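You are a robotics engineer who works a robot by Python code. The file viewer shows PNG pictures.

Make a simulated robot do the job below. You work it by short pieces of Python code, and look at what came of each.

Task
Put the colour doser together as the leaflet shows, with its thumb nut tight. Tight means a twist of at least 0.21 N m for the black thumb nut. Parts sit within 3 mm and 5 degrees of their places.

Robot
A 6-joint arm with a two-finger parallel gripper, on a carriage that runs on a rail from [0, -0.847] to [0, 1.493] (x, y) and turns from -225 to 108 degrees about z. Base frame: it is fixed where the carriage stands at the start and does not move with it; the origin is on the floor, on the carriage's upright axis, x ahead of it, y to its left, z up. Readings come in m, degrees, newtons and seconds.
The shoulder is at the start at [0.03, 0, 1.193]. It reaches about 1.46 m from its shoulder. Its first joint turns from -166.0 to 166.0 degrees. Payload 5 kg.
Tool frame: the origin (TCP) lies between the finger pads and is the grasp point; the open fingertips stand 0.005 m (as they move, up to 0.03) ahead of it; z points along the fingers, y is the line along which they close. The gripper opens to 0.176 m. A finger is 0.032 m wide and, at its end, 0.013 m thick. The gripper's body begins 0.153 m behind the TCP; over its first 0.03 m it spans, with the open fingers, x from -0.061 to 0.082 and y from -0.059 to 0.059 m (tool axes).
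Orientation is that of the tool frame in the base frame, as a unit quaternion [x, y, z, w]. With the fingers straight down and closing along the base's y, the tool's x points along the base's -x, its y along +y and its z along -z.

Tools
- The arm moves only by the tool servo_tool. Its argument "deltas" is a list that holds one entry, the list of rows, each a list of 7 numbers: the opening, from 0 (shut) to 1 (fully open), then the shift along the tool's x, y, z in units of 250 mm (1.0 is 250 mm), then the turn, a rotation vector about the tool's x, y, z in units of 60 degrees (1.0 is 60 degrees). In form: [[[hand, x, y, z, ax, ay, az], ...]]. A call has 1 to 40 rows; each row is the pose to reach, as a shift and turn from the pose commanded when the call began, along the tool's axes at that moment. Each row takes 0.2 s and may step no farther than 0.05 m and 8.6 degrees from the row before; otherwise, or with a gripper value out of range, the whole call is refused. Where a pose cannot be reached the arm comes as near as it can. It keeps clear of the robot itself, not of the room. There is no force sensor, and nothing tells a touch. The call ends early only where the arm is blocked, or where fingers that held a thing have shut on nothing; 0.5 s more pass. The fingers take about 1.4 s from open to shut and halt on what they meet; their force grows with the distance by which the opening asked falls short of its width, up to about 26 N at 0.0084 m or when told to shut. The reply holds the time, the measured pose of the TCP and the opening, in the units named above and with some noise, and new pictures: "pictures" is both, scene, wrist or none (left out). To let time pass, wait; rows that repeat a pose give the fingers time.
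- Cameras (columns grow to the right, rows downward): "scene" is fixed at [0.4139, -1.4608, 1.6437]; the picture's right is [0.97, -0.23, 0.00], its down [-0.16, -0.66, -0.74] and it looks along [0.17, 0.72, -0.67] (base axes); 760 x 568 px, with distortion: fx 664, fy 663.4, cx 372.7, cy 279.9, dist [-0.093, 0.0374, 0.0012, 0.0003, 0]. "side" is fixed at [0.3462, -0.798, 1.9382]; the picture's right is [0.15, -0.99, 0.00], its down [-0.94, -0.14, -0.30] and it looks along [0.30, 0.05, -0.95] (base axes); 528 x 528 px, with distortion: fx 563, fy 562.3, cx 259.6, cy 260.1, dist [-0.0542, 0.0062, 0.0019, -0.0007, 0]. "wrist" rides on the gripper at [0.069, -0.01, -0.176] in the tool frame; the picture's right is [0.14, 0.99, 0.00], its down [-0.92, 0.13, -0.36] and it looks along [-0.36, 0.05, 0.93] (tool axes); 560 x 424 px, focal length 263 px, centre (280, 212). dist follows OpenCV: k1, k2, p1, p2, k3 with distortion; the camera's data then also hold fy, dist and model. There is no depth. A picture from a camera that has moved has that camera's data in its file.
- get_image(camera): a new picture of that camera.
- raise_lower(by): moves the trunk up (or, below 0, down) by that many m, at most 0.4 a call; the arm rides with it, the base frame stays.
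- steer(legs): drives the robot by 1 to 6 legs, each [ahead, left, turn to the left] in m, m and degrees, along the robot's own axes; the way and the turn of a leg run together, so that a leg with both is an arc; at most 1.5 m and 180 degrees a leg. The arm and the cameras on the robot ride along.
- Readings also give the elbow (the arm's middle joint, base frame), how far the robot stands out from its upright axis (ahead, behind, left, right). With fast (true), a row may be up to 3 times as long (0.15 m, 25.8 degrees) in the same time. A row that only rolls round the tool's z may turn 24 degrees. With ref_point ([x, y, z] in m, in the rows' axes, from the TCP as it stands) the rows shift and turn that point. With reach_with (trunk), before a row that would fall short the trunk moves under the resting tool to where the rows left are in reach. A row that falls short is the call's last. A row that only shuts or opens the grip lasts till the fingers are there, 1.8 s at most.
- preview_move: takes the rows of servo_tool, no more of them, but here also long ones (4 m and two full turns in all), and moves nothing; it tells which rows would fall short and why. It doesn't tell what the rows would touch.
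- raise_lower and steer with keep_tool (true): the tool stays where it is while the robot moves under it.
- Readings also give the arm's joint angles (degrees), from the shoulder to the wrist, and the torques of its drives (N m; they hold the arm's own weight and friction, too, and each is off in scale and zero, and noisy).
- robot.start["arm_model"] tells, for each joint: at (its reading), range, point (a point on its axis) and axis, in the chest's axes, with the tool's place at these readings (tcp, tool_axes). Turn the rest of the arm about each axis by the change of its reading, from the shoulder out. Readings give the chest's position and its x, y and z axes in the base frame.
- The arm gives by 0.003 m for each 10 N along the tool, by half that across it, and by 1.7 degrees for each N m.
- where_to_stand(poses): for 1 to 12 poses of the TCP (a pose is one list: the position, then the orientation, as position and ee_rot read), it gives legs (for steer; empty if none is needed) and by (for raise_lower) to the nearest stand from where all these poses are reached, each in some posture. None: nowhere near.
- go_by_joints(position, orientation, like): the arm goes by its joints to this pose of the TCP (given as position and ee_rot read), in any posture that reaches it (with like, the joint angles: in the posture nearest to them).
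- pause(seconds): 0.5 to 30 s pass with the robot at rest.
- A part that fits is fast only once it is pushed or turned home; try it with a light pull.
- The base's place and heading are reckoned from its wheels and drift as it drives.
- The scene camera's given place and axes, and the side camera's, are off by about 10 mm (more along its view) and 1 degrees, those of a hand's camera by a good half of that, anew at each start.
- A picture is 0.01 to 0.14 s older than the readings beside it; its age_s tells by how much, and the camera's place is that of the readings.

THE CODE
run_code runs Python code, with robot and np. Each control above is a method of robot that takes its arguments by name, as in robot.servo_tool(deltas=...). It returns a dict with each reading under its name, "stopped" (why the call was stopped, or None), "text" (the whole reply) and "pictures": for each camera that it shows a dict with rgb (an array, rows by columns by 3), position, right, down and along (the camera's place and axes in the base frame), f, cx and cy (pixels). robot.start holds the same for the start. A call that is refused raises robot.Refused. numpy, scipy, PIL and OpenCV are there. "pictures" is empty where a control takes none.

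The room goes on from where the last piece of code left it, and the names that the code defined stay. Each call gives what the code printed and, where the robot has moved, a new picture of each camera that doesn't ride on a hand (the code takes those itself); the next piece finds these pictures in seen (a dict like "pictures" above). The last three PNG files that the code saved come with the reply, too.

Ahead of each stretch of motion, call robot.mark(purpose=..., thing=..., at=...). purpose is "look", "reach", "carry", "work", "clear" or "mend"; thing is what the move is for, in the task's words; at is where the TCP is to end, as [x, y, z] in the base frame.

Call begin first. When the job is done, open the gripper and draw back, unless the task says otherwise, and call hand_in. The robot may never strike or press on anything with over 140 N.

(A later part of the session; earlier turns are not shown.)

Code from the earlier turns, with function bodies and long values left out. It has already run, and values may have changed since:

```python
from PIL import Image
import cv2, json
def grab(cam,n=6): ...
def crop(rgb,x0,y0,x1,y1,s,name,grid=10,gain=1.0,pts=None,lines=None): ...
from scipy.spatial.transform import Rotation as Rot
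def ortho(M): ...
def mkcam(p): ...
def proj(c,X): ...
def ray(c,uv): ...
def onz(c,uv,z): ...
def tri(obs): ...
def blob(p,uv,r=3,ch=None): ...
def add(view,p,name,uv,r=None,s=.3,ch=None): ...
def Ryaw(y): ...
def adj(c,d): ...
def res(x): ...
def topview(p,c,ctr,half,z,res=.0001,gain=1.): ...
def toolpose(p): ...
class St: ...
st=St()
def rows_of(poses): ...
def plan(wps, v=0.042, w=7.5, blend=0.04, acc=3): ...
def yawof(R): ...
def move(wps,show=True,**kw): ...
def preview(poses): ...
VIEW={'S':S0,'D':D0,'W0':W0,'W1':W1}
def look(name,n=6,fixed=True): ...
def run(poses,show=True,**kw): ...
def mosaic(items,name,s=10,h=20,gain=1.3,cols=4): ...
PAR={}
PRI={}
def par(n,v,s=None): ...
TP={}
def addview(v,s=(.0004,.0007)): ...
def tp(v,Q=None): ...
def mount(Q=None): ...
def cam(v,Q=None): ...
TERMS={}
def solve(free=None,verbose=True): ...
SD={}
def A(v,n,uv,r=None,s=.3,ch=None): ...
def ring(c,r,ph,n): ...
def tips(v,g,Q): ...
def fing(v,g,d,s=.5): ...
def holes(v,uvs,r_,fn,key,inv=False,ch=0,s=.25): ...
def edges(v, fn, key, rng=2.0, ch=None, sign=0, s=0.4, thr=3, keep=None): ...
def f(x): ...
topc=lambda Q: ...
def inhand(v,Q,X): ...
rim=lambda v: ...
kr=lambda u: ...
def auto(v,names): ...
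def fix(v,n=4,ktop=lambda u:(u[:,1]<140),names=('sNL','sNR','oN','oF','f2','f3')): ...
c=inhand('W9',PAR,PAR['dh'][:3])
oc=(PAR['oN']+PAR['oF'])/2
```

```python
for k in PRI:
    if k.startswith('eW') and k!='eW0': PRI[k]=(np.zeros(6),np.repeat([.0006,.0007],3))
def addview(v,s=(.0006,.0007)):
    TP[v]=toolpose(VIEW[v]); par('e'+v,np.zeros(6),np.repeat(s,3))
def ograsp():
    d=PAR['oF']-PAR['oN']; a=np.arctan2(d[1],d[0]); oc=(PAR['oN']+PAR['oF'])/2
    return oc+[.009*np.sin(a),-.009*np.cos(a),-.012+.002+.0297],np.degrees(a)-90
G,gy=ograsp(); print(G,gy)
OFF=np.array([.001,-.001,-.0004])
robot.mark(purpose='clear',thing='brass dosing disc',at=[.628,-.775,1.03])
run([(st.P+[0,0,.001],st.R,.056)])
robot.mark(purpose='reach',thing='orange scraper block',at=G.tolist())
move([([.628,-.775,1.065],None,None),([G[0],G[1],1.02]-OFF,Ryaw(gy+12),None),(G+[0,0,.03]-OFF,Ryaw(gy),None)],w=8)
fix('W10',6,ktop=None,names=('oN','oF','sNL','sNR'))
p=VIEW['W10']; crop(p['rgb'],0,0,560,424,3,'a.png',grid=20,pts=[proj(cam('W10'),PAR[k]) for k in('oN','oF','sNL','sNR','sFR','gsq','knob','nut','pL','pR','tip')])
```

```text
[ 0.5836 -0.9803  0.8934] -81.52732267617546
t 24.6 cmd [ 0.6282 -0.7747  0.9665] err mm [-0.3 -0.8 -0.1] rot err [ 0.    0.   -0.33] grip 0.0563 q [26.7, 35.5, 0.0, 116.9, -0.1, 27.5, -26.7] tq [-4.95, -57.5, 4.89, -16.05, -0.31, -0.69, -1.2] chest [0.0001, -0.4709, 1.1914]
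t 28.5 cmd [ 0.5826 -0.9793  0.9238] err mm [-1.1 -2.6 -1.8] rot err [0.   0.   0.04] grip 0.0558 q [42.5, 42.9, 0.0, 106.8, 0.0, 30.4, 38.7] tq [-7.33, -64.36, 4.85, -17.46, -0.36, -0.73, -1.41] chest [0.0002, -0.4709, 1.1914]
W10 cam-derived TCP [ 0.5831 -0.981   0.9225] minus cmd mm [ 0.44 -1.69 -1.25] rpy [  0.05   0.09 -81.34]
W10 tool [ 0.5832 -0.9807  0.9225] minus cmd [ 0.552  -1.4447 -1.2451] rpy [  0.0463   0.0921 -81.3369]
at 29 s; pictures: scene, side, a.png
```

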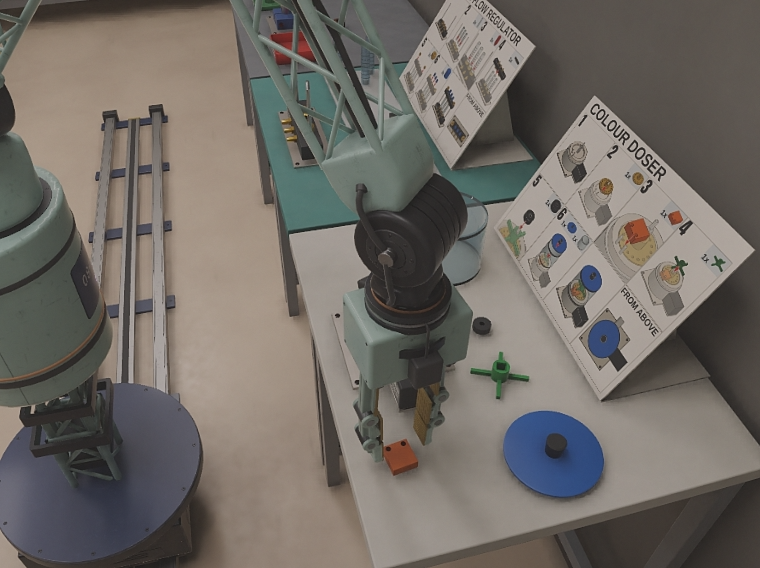

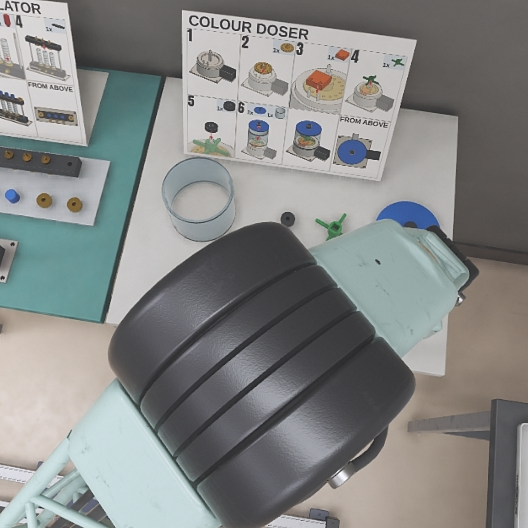

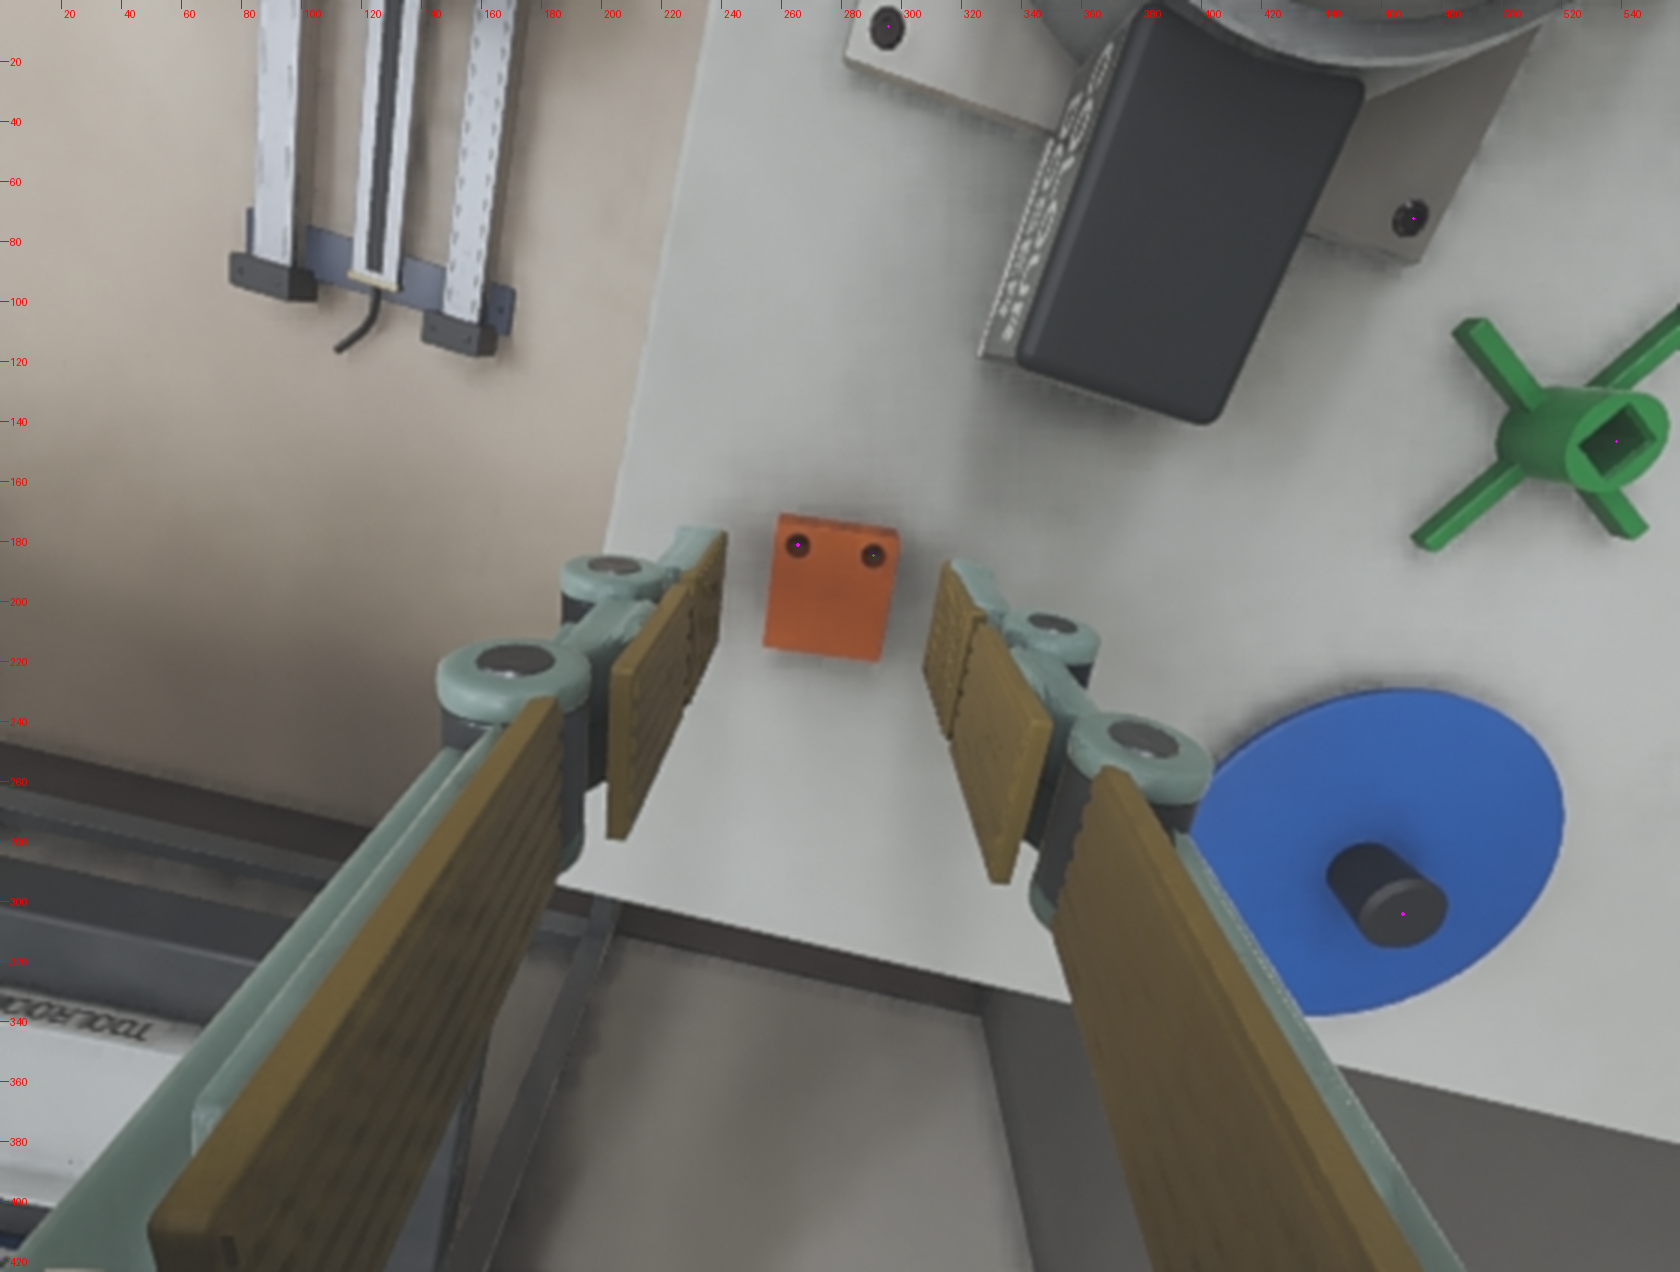

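```python
A('W10','sNR',(295.3,8.8),s=.4);A('W10','sFR',(469.6,72.1),s=.4);A('W10','gsq',(538.6,146.6),s=.5);A('W10','knob',(467.2,303.8),s=.5)
fing('W10',.0558,{0:(242,176.7),2:(313.6,186.6),3:(306.8,222)},.7); par('tipW10',[.0295],.001)
solve(verbose=False); G,gy=ograsp(); P,R=tp('W10'); print(G,gy,P,PAR['tipW10'],PAR['cW'],SD['cW'])
move([(st.P+(G-P)-[0,0,.0003],Ryaw(gy),.05)],v=.015)
run([(st.P,st.R,0.)])
p=look('W11'); crop(p['rgb'],220,140,340,260,8,'a.png',gain=1.3); crop(VIEW['S11']['rgb'],345,400,455,490,9,'b.png',gain=1.4)
```

```text
[ 0.5835 -0.9805  0.8932] -81.52872608151648 [ 0.5831 -0.9808  0.9226] [0.0295] [ 0.0036 -0.0003  0.004  -0.0026  0.0039 -0.0009] [0.0003 0.0003 0.0006 0.0011 0.0011 0.0011]
t 30.3 cmd [ 0.5831 -0.9789  0.894 ] err mm [ 0.7 -1.6 -0.1] rot err [0.   0.   0.04] grip 0.0512 q [42.4, 45.0, 0.0, 106.9, 0.0, 28.1, 38.8] tq [-4.96, -67.83, 3.31, -18.78, -0.25, -0.78, -1.22] chest [0.0001, -0.4708, 1.1915]
t 31.0 cmd [ 0.5831 -0.9789  0.894 ] err mm [ 0.8 -1.6 -0.3] rot err [0.   0.   0.04] grip 0.036 q [42.4, 45.0, 0.0, 106.9, 0.0, 28.1, 38.8] tq [-5.18, -64.69, 5.26, -18.39, -0.08, -0.54, -1.19] chest [0.0002, -0.4709, 1.1914]
W11 cam-derived TCP [ 0.5842 -0.9808  0.8943] minus cmd mm [ 1.14 -1.93  0.27] rpy [ -0.06   0.   -81.42]
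at 31 s; pictures: scene, side, a.png, b.png
```

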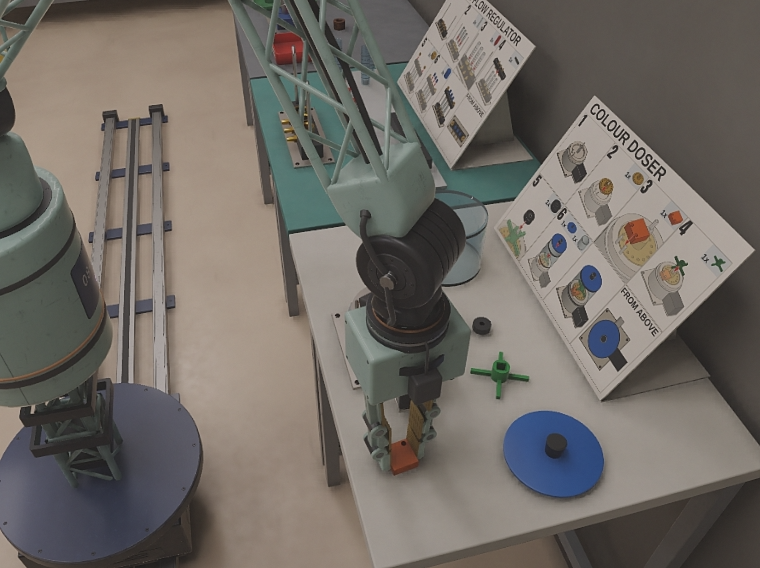

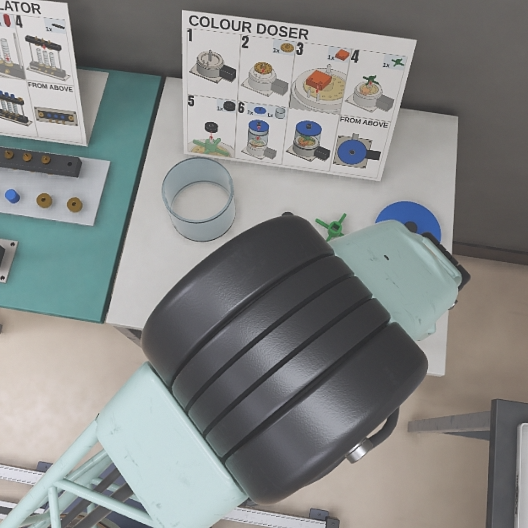

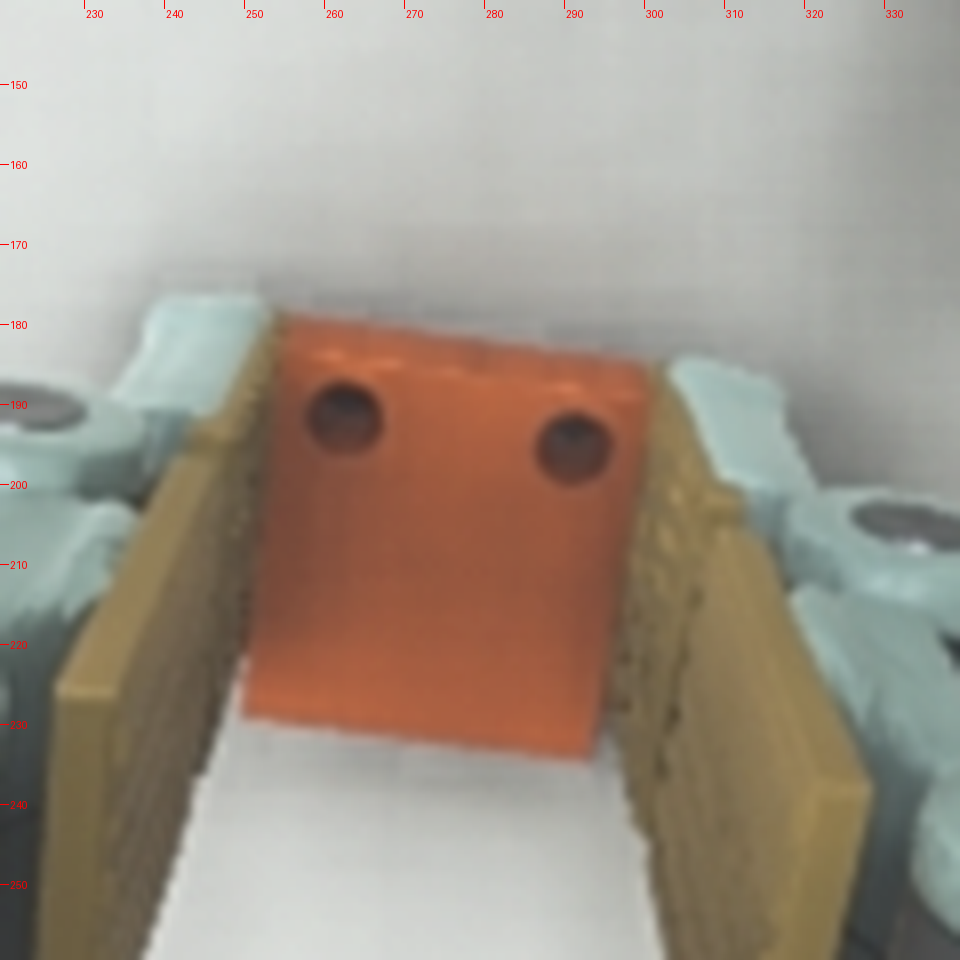

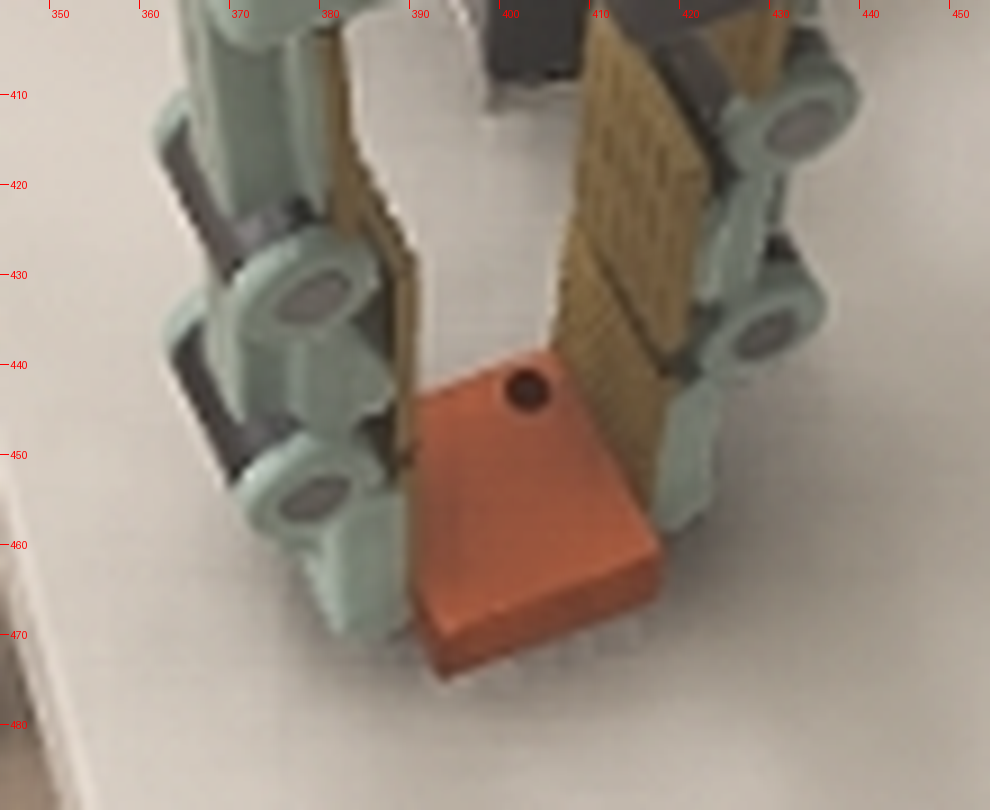

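```python
addview('W11'); auto('W11',['sFR']); solve(['eW11'],False)
zt_o=tp('W11')[0][2]-PAR['oN'][2]
def oholes(v): return onz(mount(),np.array([blob(VIEW[v],u,6.5,0) for u in((262.5,191.8),(291.1,195.4))]),zt_o)
oh=oholes('W11'); print(zt_o,oh)
pc=(PAR['pL']+PAR['pR'])/2
T=pc+[oh[:,0].mean(),-oh[:,1].mean(),zt_o+.012+.005]; print(T)
robot.mark(purpose='carry',thing='orange scraper block',at=[T[0],T[1],PAR['top'][0]+zt_o+.012])
move([([.583,-.975,1.0],Ryaw(gy+8),None),(T-OFF+[-.002,-.012,.035],Ryaw(-2),None),(T-OFF+[0,0,.016],Ryaw(.1),None),(T-OFF,Ryaw(.1),None)],w=8)
fix('W12',8,ktop=lambda u:(u[:,1]<172),names=('sNL','sNR','f2','f3'))
crop(VIEW['W12']['rgb'],180,110,380,270,6,'a.png',gain=1.2,pts=np.r_[proj(cam('W12'),topc(PAR)),[proj(cam('W12'),PAR[k]) for k in('pL','pR','tip','sNL','sNR')]]); crop(VIEW['S12']['rgb'],320,250,440,360,9,'b.png',gain=1.4)
h=inhand('W12',PAR,oh); print(h,(h-[PAR['pR'],PAR['pL']])*1e3, oholes('W12'))
```

```text
0.020885674611963223 [[ 0.0085 -0.0115  0.0209]
 [ 0.0085  0.011   0.0209]]
[ 0.5855 -0.7755  0.9901]
t 34.3 cmd [ 0.5845 -0.7745  0.9905] err mm [ 0.  -2.7 -0.4] rot err [ 0.11 -0.11 -0.1 ] grip 0.036 q [28.6, 31.7, 0.0, 121.3, 0.1, 27.0, -28.9] tq [-2.55, -52.32, 4.25, -17.8, -0.5, -0.68, -1.06] chest [0.0001, -0.471, 1.1914]
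W12 cam-derived TCP [ 0.5849 -0.7747  0.9908] minus cmd mm [ 0.39 -0.2   0.3 ] rpy [ 0.06 -0.02  0.03]
W12 tool [ 0.585  -0.7752  0.9909] minus cmd [ 0.5384 -0.736   0.398 ] rpy [ 0.0997 -0.0067  0.0162]
[[ 0.5766 -0.7867  0.97  ]
 [ 0.5765 -0.7642  0.9701]] [[-0.4935  0.0864 17.7796]
 [-0.4248  0.5095 17.8137]] [[ 0.0083 -0.0116  0.0209]
 [ 0.0083  0.0112  0.0209]]
at 34 s; pictures: scene, side, a.png, b.png
```

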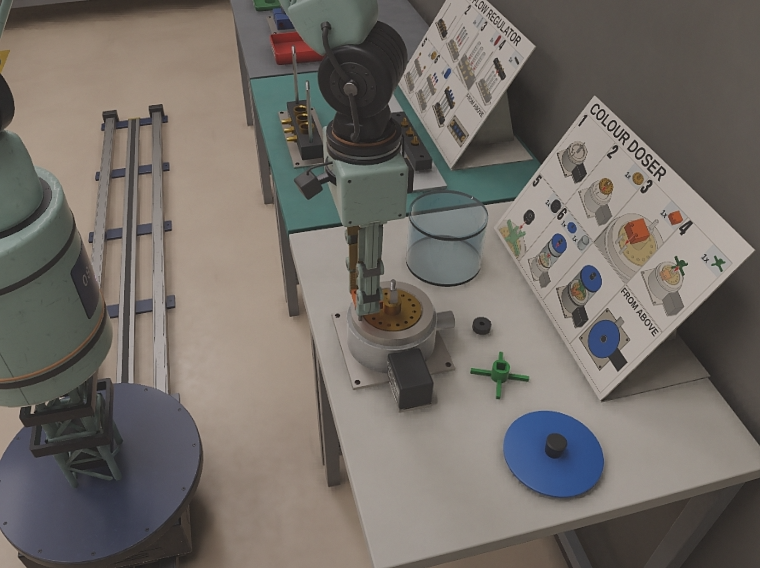

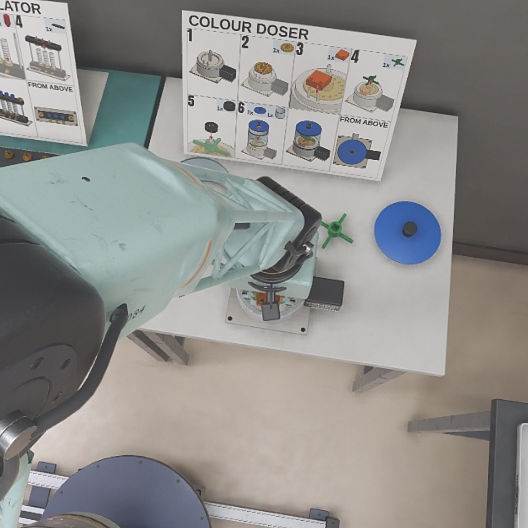

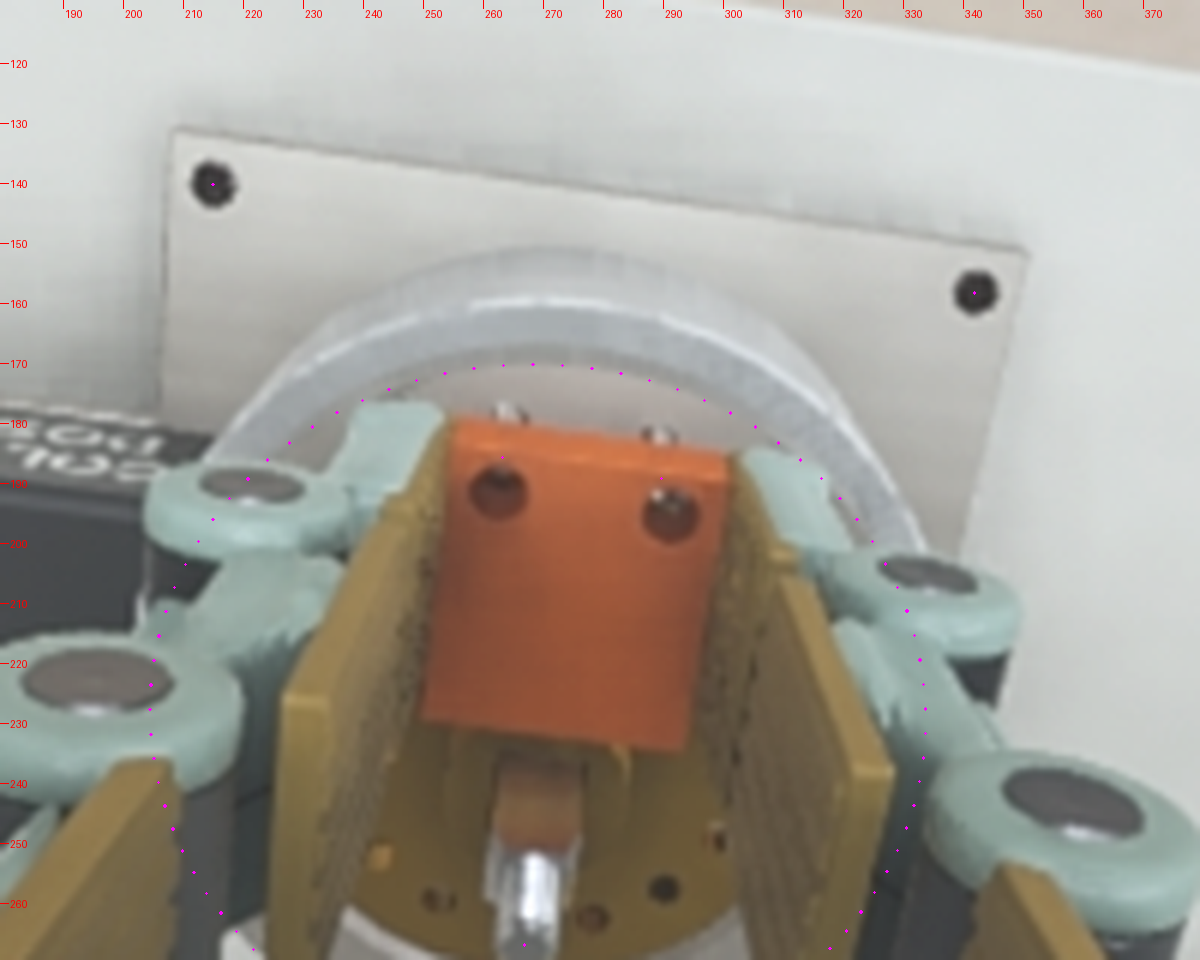

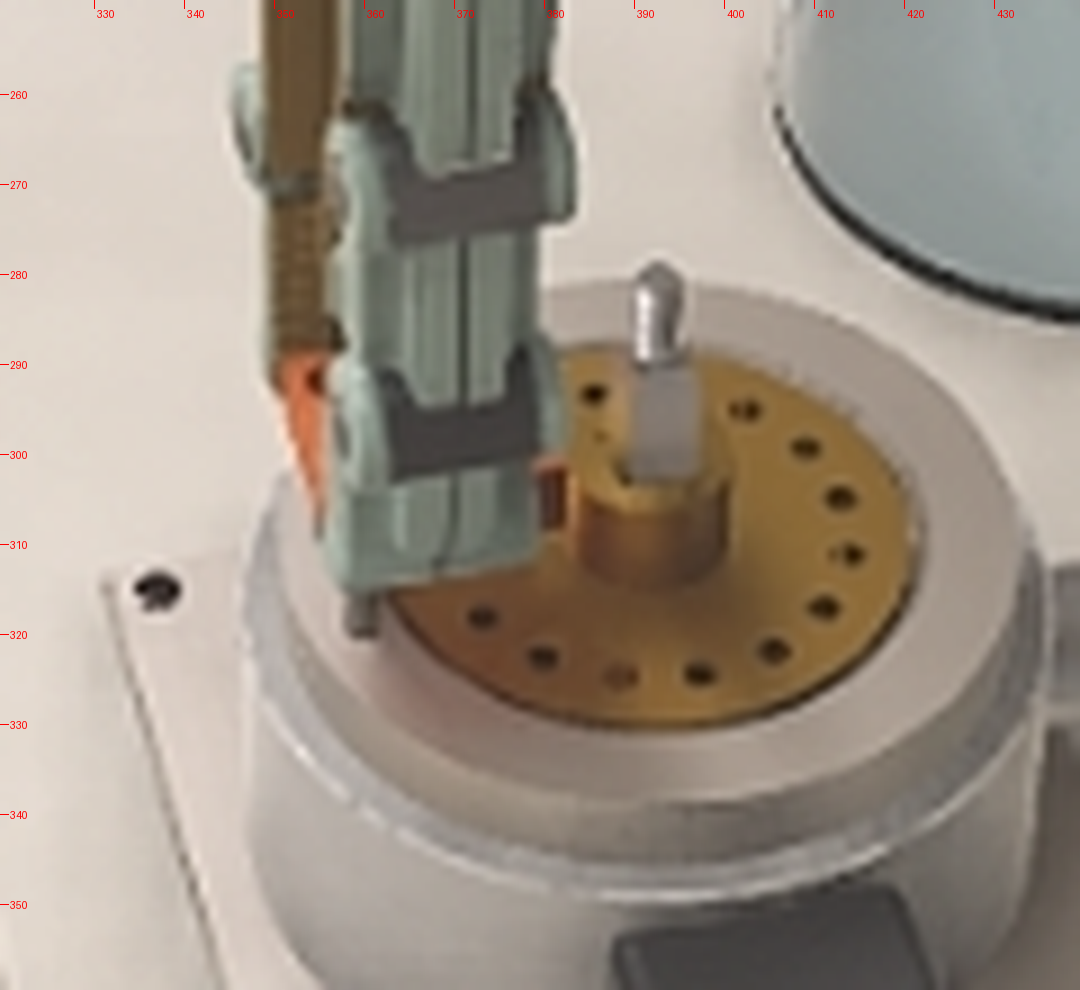

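```python
move([(st.P+[.00045,-.0003,-.004],None,None),(st.P+[.00045,-.0003,-.025],None,None)],v=.005,blend=.002)
fix('W13',6,ktop=lambda u:(u[:,1]<180),names=('sNL','sNR'))
crop(VIEW['W13']['rgb'],180,110,380,290,6,'a.png',gain=1.2,pts=np.r_[proj(mount(),oh),[proj(cam('W13'),PAR[k]) for k in('pL','pR','tip','sNL','sNR')]]); crop(VIEW['S13']['rgb'],320,250,440,360,9,'b.png',gain=1.4)
h=inhand('W13',PAR,oh); print(h,(h-[PAR['pR'],PAR['pL']])*1e3, 'bottom above top mm',(h[0,2]-.012-PAR['top'][0])*1e3)
```

```text
t 36.0 cmd [ 0.5849 -0.7748  0.9655] err mm [ 0.6 -1.5  3.3] rot err [ 0.   -0.11 -0.21] grip 0.036 q [28.5, 33.5, 0.0, 121.7, -0.1, 24.7, -28.5] tq [-4.63, -48.5, 4.11, -15.72, -0.3, -1.37, -1.16] chest [0.0, -0.4708, 1.1916]
W13 cam-derived TCP [ 0.5865 -0.7746  0.9697] minus cmd mm [1.53 0.22 4.14] rpy [-0.04  0.1  -0.2 ]
W13 tool [ 0.5863 -0.7754  0.9694] minus cmd [ 1.3657 -0.5611  3.8718] rpy [-0.0562  0.1086 -0.1936]
[[ 0.5777 -0.7868  0.9486]
 [ 0.5778 -0.7643  0.9485]] [[ 0.6998 -0.0643 -3.6982]
 [ 0.8509  0.3589 -3.7253]] bottom above top mm 1.985308715256373
at 36 s; pictures: scene, side, a.png, b.png
```

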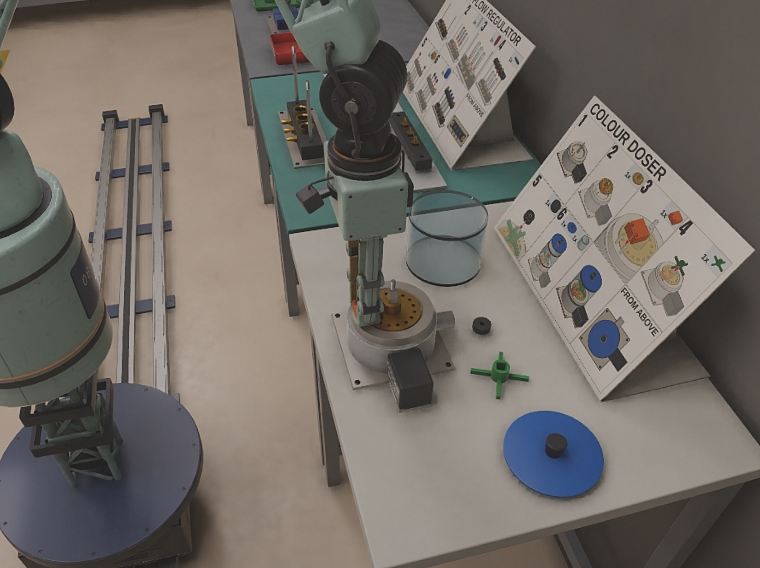

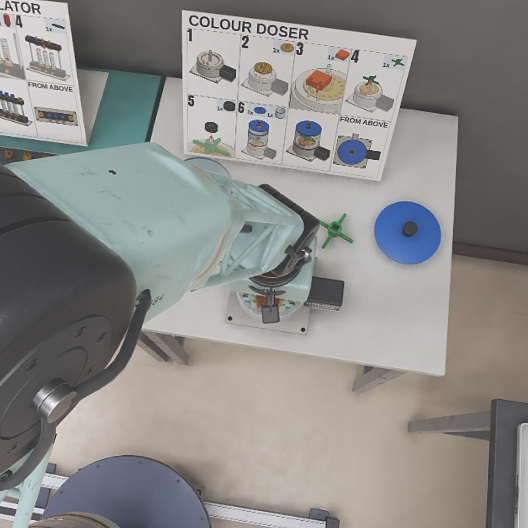

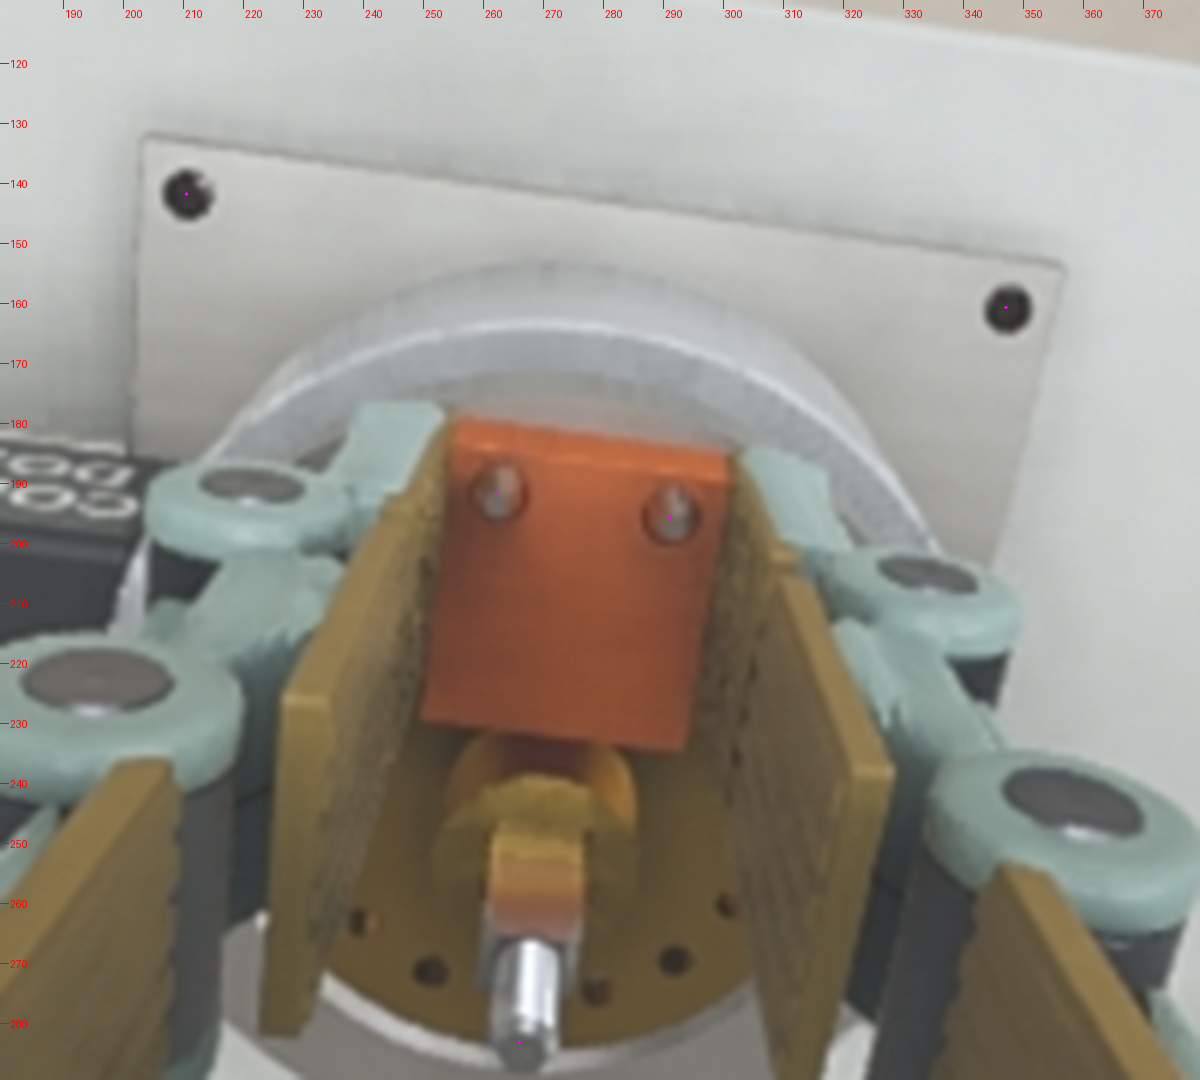

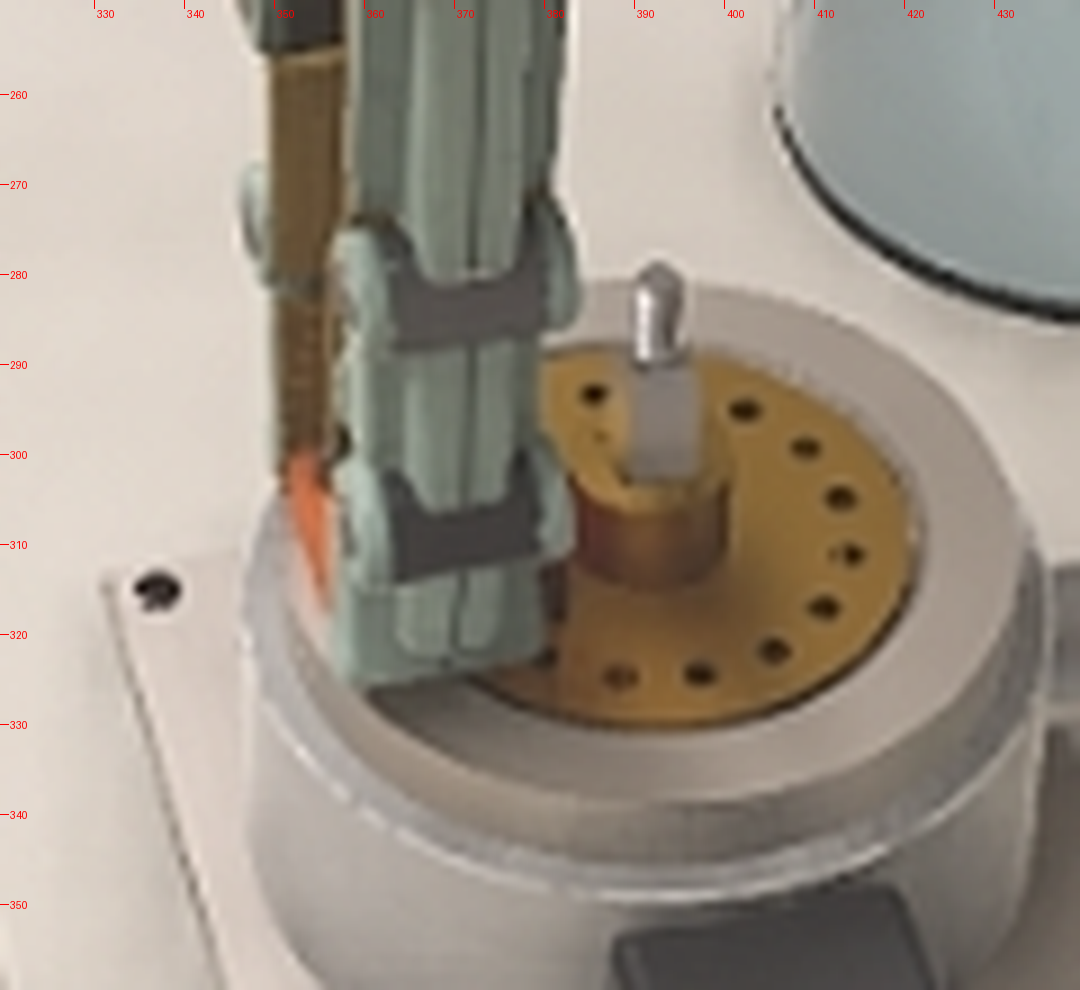

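```python
robot.mark(purpose='work',thing='orange scraper block',at=[.5855,-.7755,.9675])
move([(st.P+[-.0006,0,-.005],None,None)],v=.003)
def ostate(v):
    fix(v,6,ktop=None,names=('sNL','sNR'))
    crop(VIEW[v]['rgb'],220,150,340,290,8,'a.png',gain=1.2,pts=np.r_[proj(mount(),oh),[proj(cam(v),PAR[k]) for k in('pL','pR','tip','sNL','sNR')]]); crop(VIEW['S'+v[1:]]['rgb'],320,250,440,360,9,'b.png',gain=1.4)
    h=inhand(v,PAR,oh); print((h-[PAR['pR'],PAR['pL']])*1e3, 'bottom above top mm',(h[0,2]-.012-PAR['top'][0])*1e3)
ostate('W14')
def shift(a,b,box,mode=cv2.MOTION_TRANSLATION):
    x0,y0,x1,y1=box; A_=VIEW[a]['f32'].mean(2).astype(np.float32); B_=VIEW[b]['f32'].mean(2).astype(np.float32)
    M=np.array([[1,0,x0],[0,1,y0]],np.float32); cc,M=cv2.findTransformECC(A_[y0:y1,x0:x1].copy(),B_,M,mode,(3,100,1e-6),None,1)
    return np.round(M[:,2]-[x0,y0],2),round(cc,3)
print('finger in scene',shift('S13','S14',(356,270,380,322)),'block in wrist',shift('W13','W14',(247,222,262,234)))
print('px per mm down',proj(cam('S'),[.585,-.8,.949])-proj(cam('S'),[.585,-.8,.95]))
```

```text
t 36.9 cmd [ 0.5843 -0.7748  0.9605] err mm [ 1.2 -1.5  8.3] rot err [ 0.   -0.11 -0.21] grip 0.036 q [28.5, 33.6, 0.0, 121.7, -0.1, 24.7, -28.6] tq [-2.53, -39.87, 4.11, -12.27, -0.61, -0.61, -1.34] chest [-0.0003, -0.4704, 1.1916]
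W14 cam-derived TCP [ 0.5865 -0.7746  0.9697] minus cmd mm [2.15 0.23 9.15] rpy [-0.04  0.09 -0.19]
W14 tool [ 0.586  -0.7755  0.9692] minus cmd [ 1.6715 -0.7368  8.6396] rpy [-0.0473  0.0907 -0.1902]
[[ 0.4128 -0.2373 -3.9349]
 [ 0.5625  0.1859 -3.9585]] bottom above top mm 1.748619265564133
finger in scene (array([-0.03,  0.01]), 0.997) block in wrist (array([ 0.01, -0.  ]), 0.998)
px per mm down [-0.0018  0.4802]
at 37 s; pictures: scene, side, a.png, b.png
```

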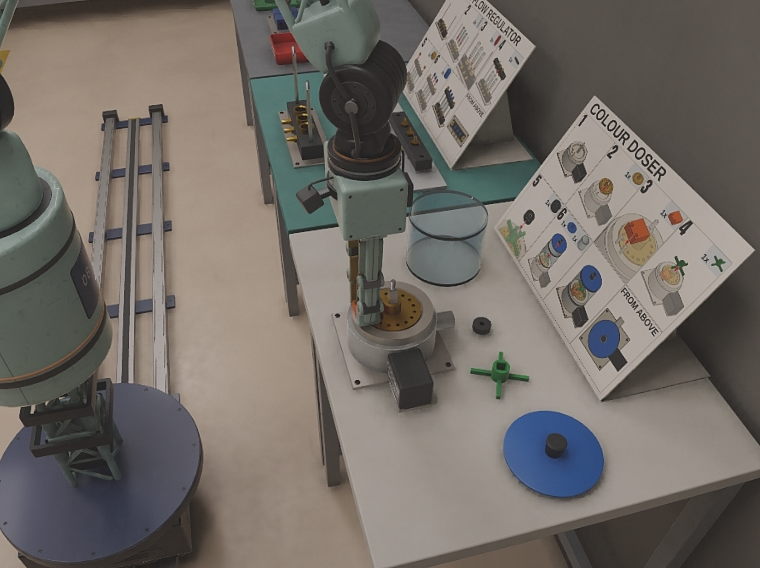

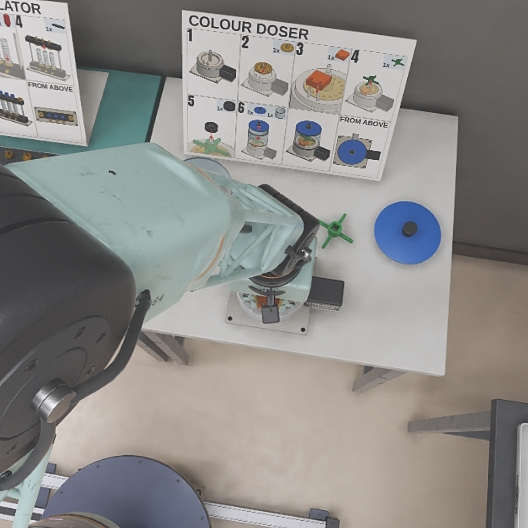

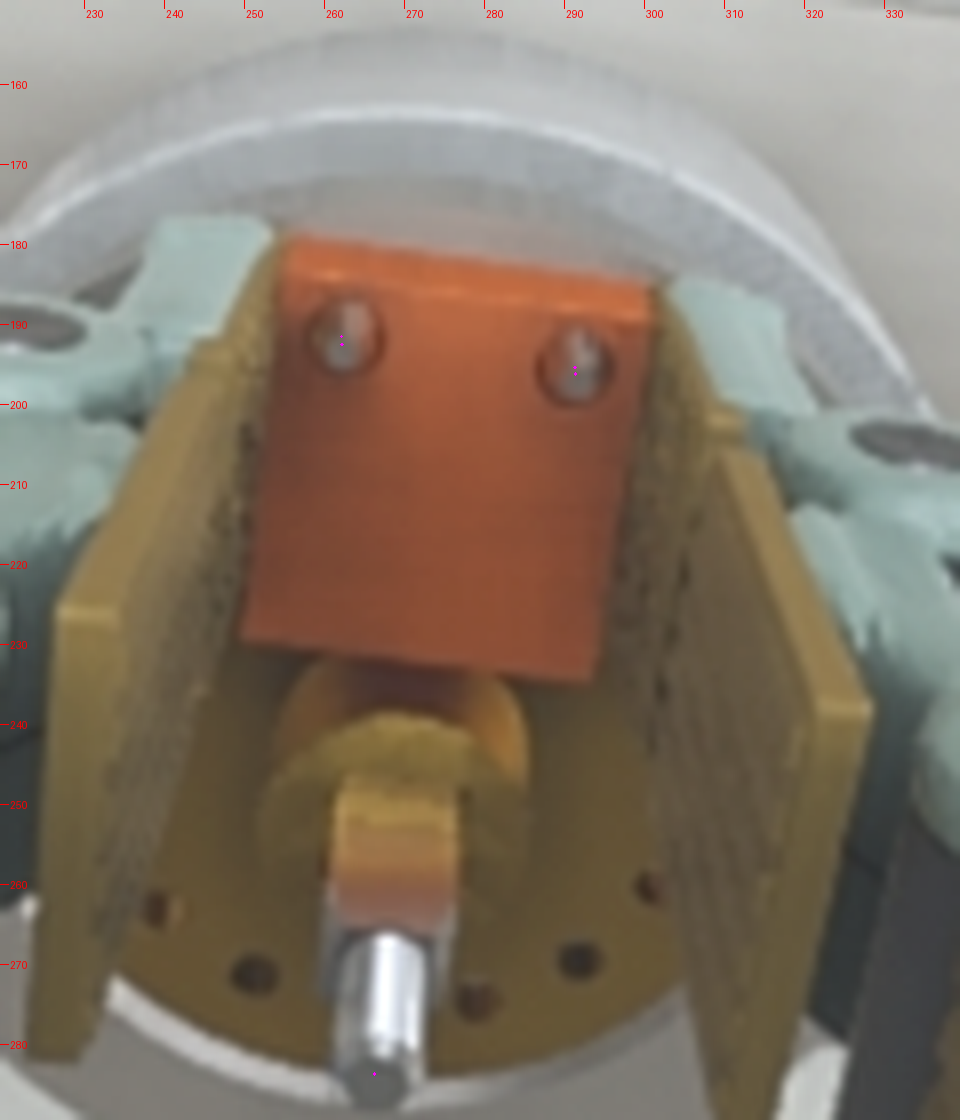

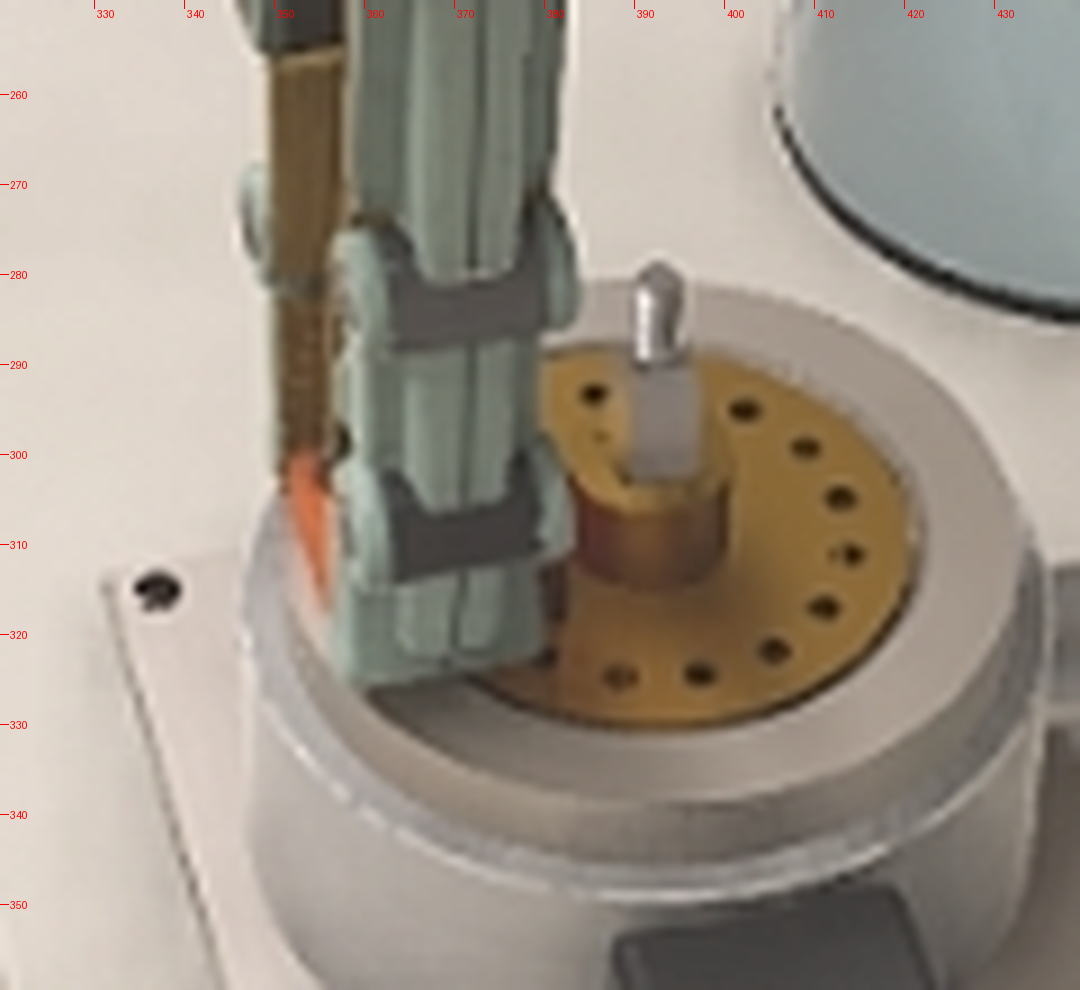

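```python
def oframe(Q):
    d=Q['oF']-Q['oN']; a=np.arctan2(d[1],d[0]); return (Q['oN']+Q['oF'])/2,np.array([np.cos(a),np.sin(a),0]),np.array([np.sin(a),-np.cos(a),0])
par('ob',[-.006,.033,.012])
def oedge(i,low): 
    def f(Q):
        c,e,b=oframe(Q); return c+b*Q['ob'][i]+np.linspace(-.014,.014,12)[:,None]*e-[0,0,Q['ob'][2]*low]
    return f
for v,i in(('W2',0),('W6',0),('W7',0),('W8',0),('S',1)):
    a=edges(v,oedge(i,0),'ot',2,ch=[.3,.6,.1]); b=edges(v,oedge(i,1),'obt',2.5,ch=[.3,.6,.1]); solve(['ob'],False); print(v,len(a),len(b),PAR['ob']); del TERMS['ot'+v],TERMS['obt'+v]
g=PAR['gsq']; print(g)
Image.fromarray(np.vstack([np.hstack([topview(VIEW[v],cam(v),g,.05,z,.0002,1.2) for v in('W10','S','D')]) for z in(g[2],.868)])).save('a.png')
```

```text
W2 8 12 [-0.0059  0.033   0.013 ]
W6 8 12 [-0.0062  0.033   0.0128]
W7 9 12 [-0.0062  0.033   0.0126]
W8 10 12 [-0.006   0.033   0.0128]
S 12 12 [-0.006   0.0331  0.0136]
[ 0.7687 -0.882   0.8842]
at 37 s; pictures: a.png
```

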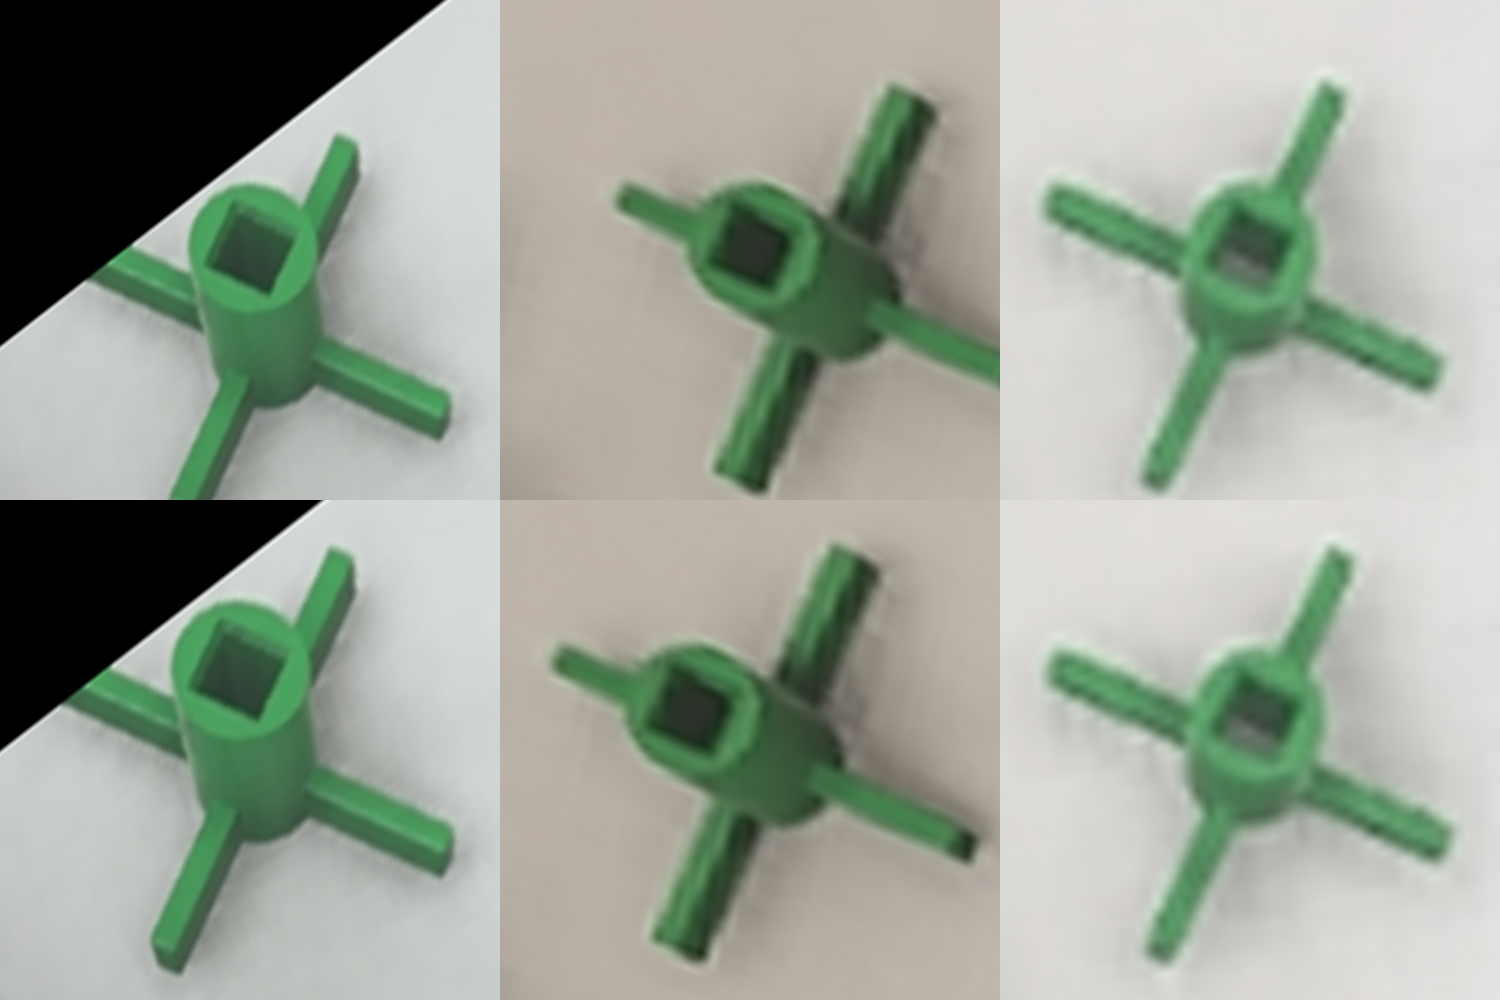

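```python
robot.mark(purpose='clear',thing='orange scraper block',at=[.585,-.775,1.04])
P0=st.P.copy()
run([(P0+[.0004,0,.008],st.R,0.),(P0+[.0004,0,.008],st.R,.048)])
g=PAR['gsq']; G=np.array([g[0],g[1],.9007]); gy=-24.5
OFF=np.array([.001,-.001,0])
robot.mark(purpose='reach',thing='green stirrer',at=G.tolist())
move([([.585,-.775,1.07],None,None),([G[0]-.004,G[1]+.003,1.035],Ryaw(gy),None),(G+[0,0,.035]-OFF,Ryaw(gy),None)])
fix('W15',6,ktop=None,names=('sFR',))
p=VIEW['W15']; crop(p['rgb'],0,0,560,424,3,'a.png',grid=20,pts=[proj(cam('W15'),PAR[k]) for k in('sFL','sNR','sFR','gsq','knob','nut','pL','pR','tip')])
Image.fromarray(np.hstack([topview(p,cam('W15'),g,.05,z,.000125,1.3) for z in(g[2],.868)])).save('b.png')
```

```text
t 38.0 cmd [ 0.5847 -0.7748  0.9685] err mm [ 0.5 -1.7  0.2] rot err [-0.11 -0.11 -0.21] grip 0.048 q [28.5, 33.5, 0.0, 121.8, -0.1, 24.6, -28.6] tq [-3.73, -53.7, 4.44, -16.5, -0.16, -0.76, -1.19] chest [0.0001, -0.4709, 1.1914]
t 40.9 cmd [ 0.7677 -0.881   0.9357] err mm [-1.  -1.8  0.4] rot err [0.05 0.22 0.26] grip 0.048 q [28.8, 47.4, 0.0, 92.5, -0.2, 40.2, -4.6] tq [-4.89, -68.45, 4.88, -21.54, -0.67, -0.83, -1.39] chest [0.0004, -0.4709, 1.1915]
W15 cam-derived TCP [ 0.769  -0.8816  0.9356] minus cmd mm [ 1.3  -0.57 -0.1 ] rpy [ -0.15   0.32 -24.33]
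W15 tool [ 0.7687 -0.8815  0.9356] minus cmd [ 0.9993 -0.4983 -0.0947] rpy [ -0.1482   0.3231 -24.3291]
at 41 s; pictures: scene, side, a.png, b.png
```

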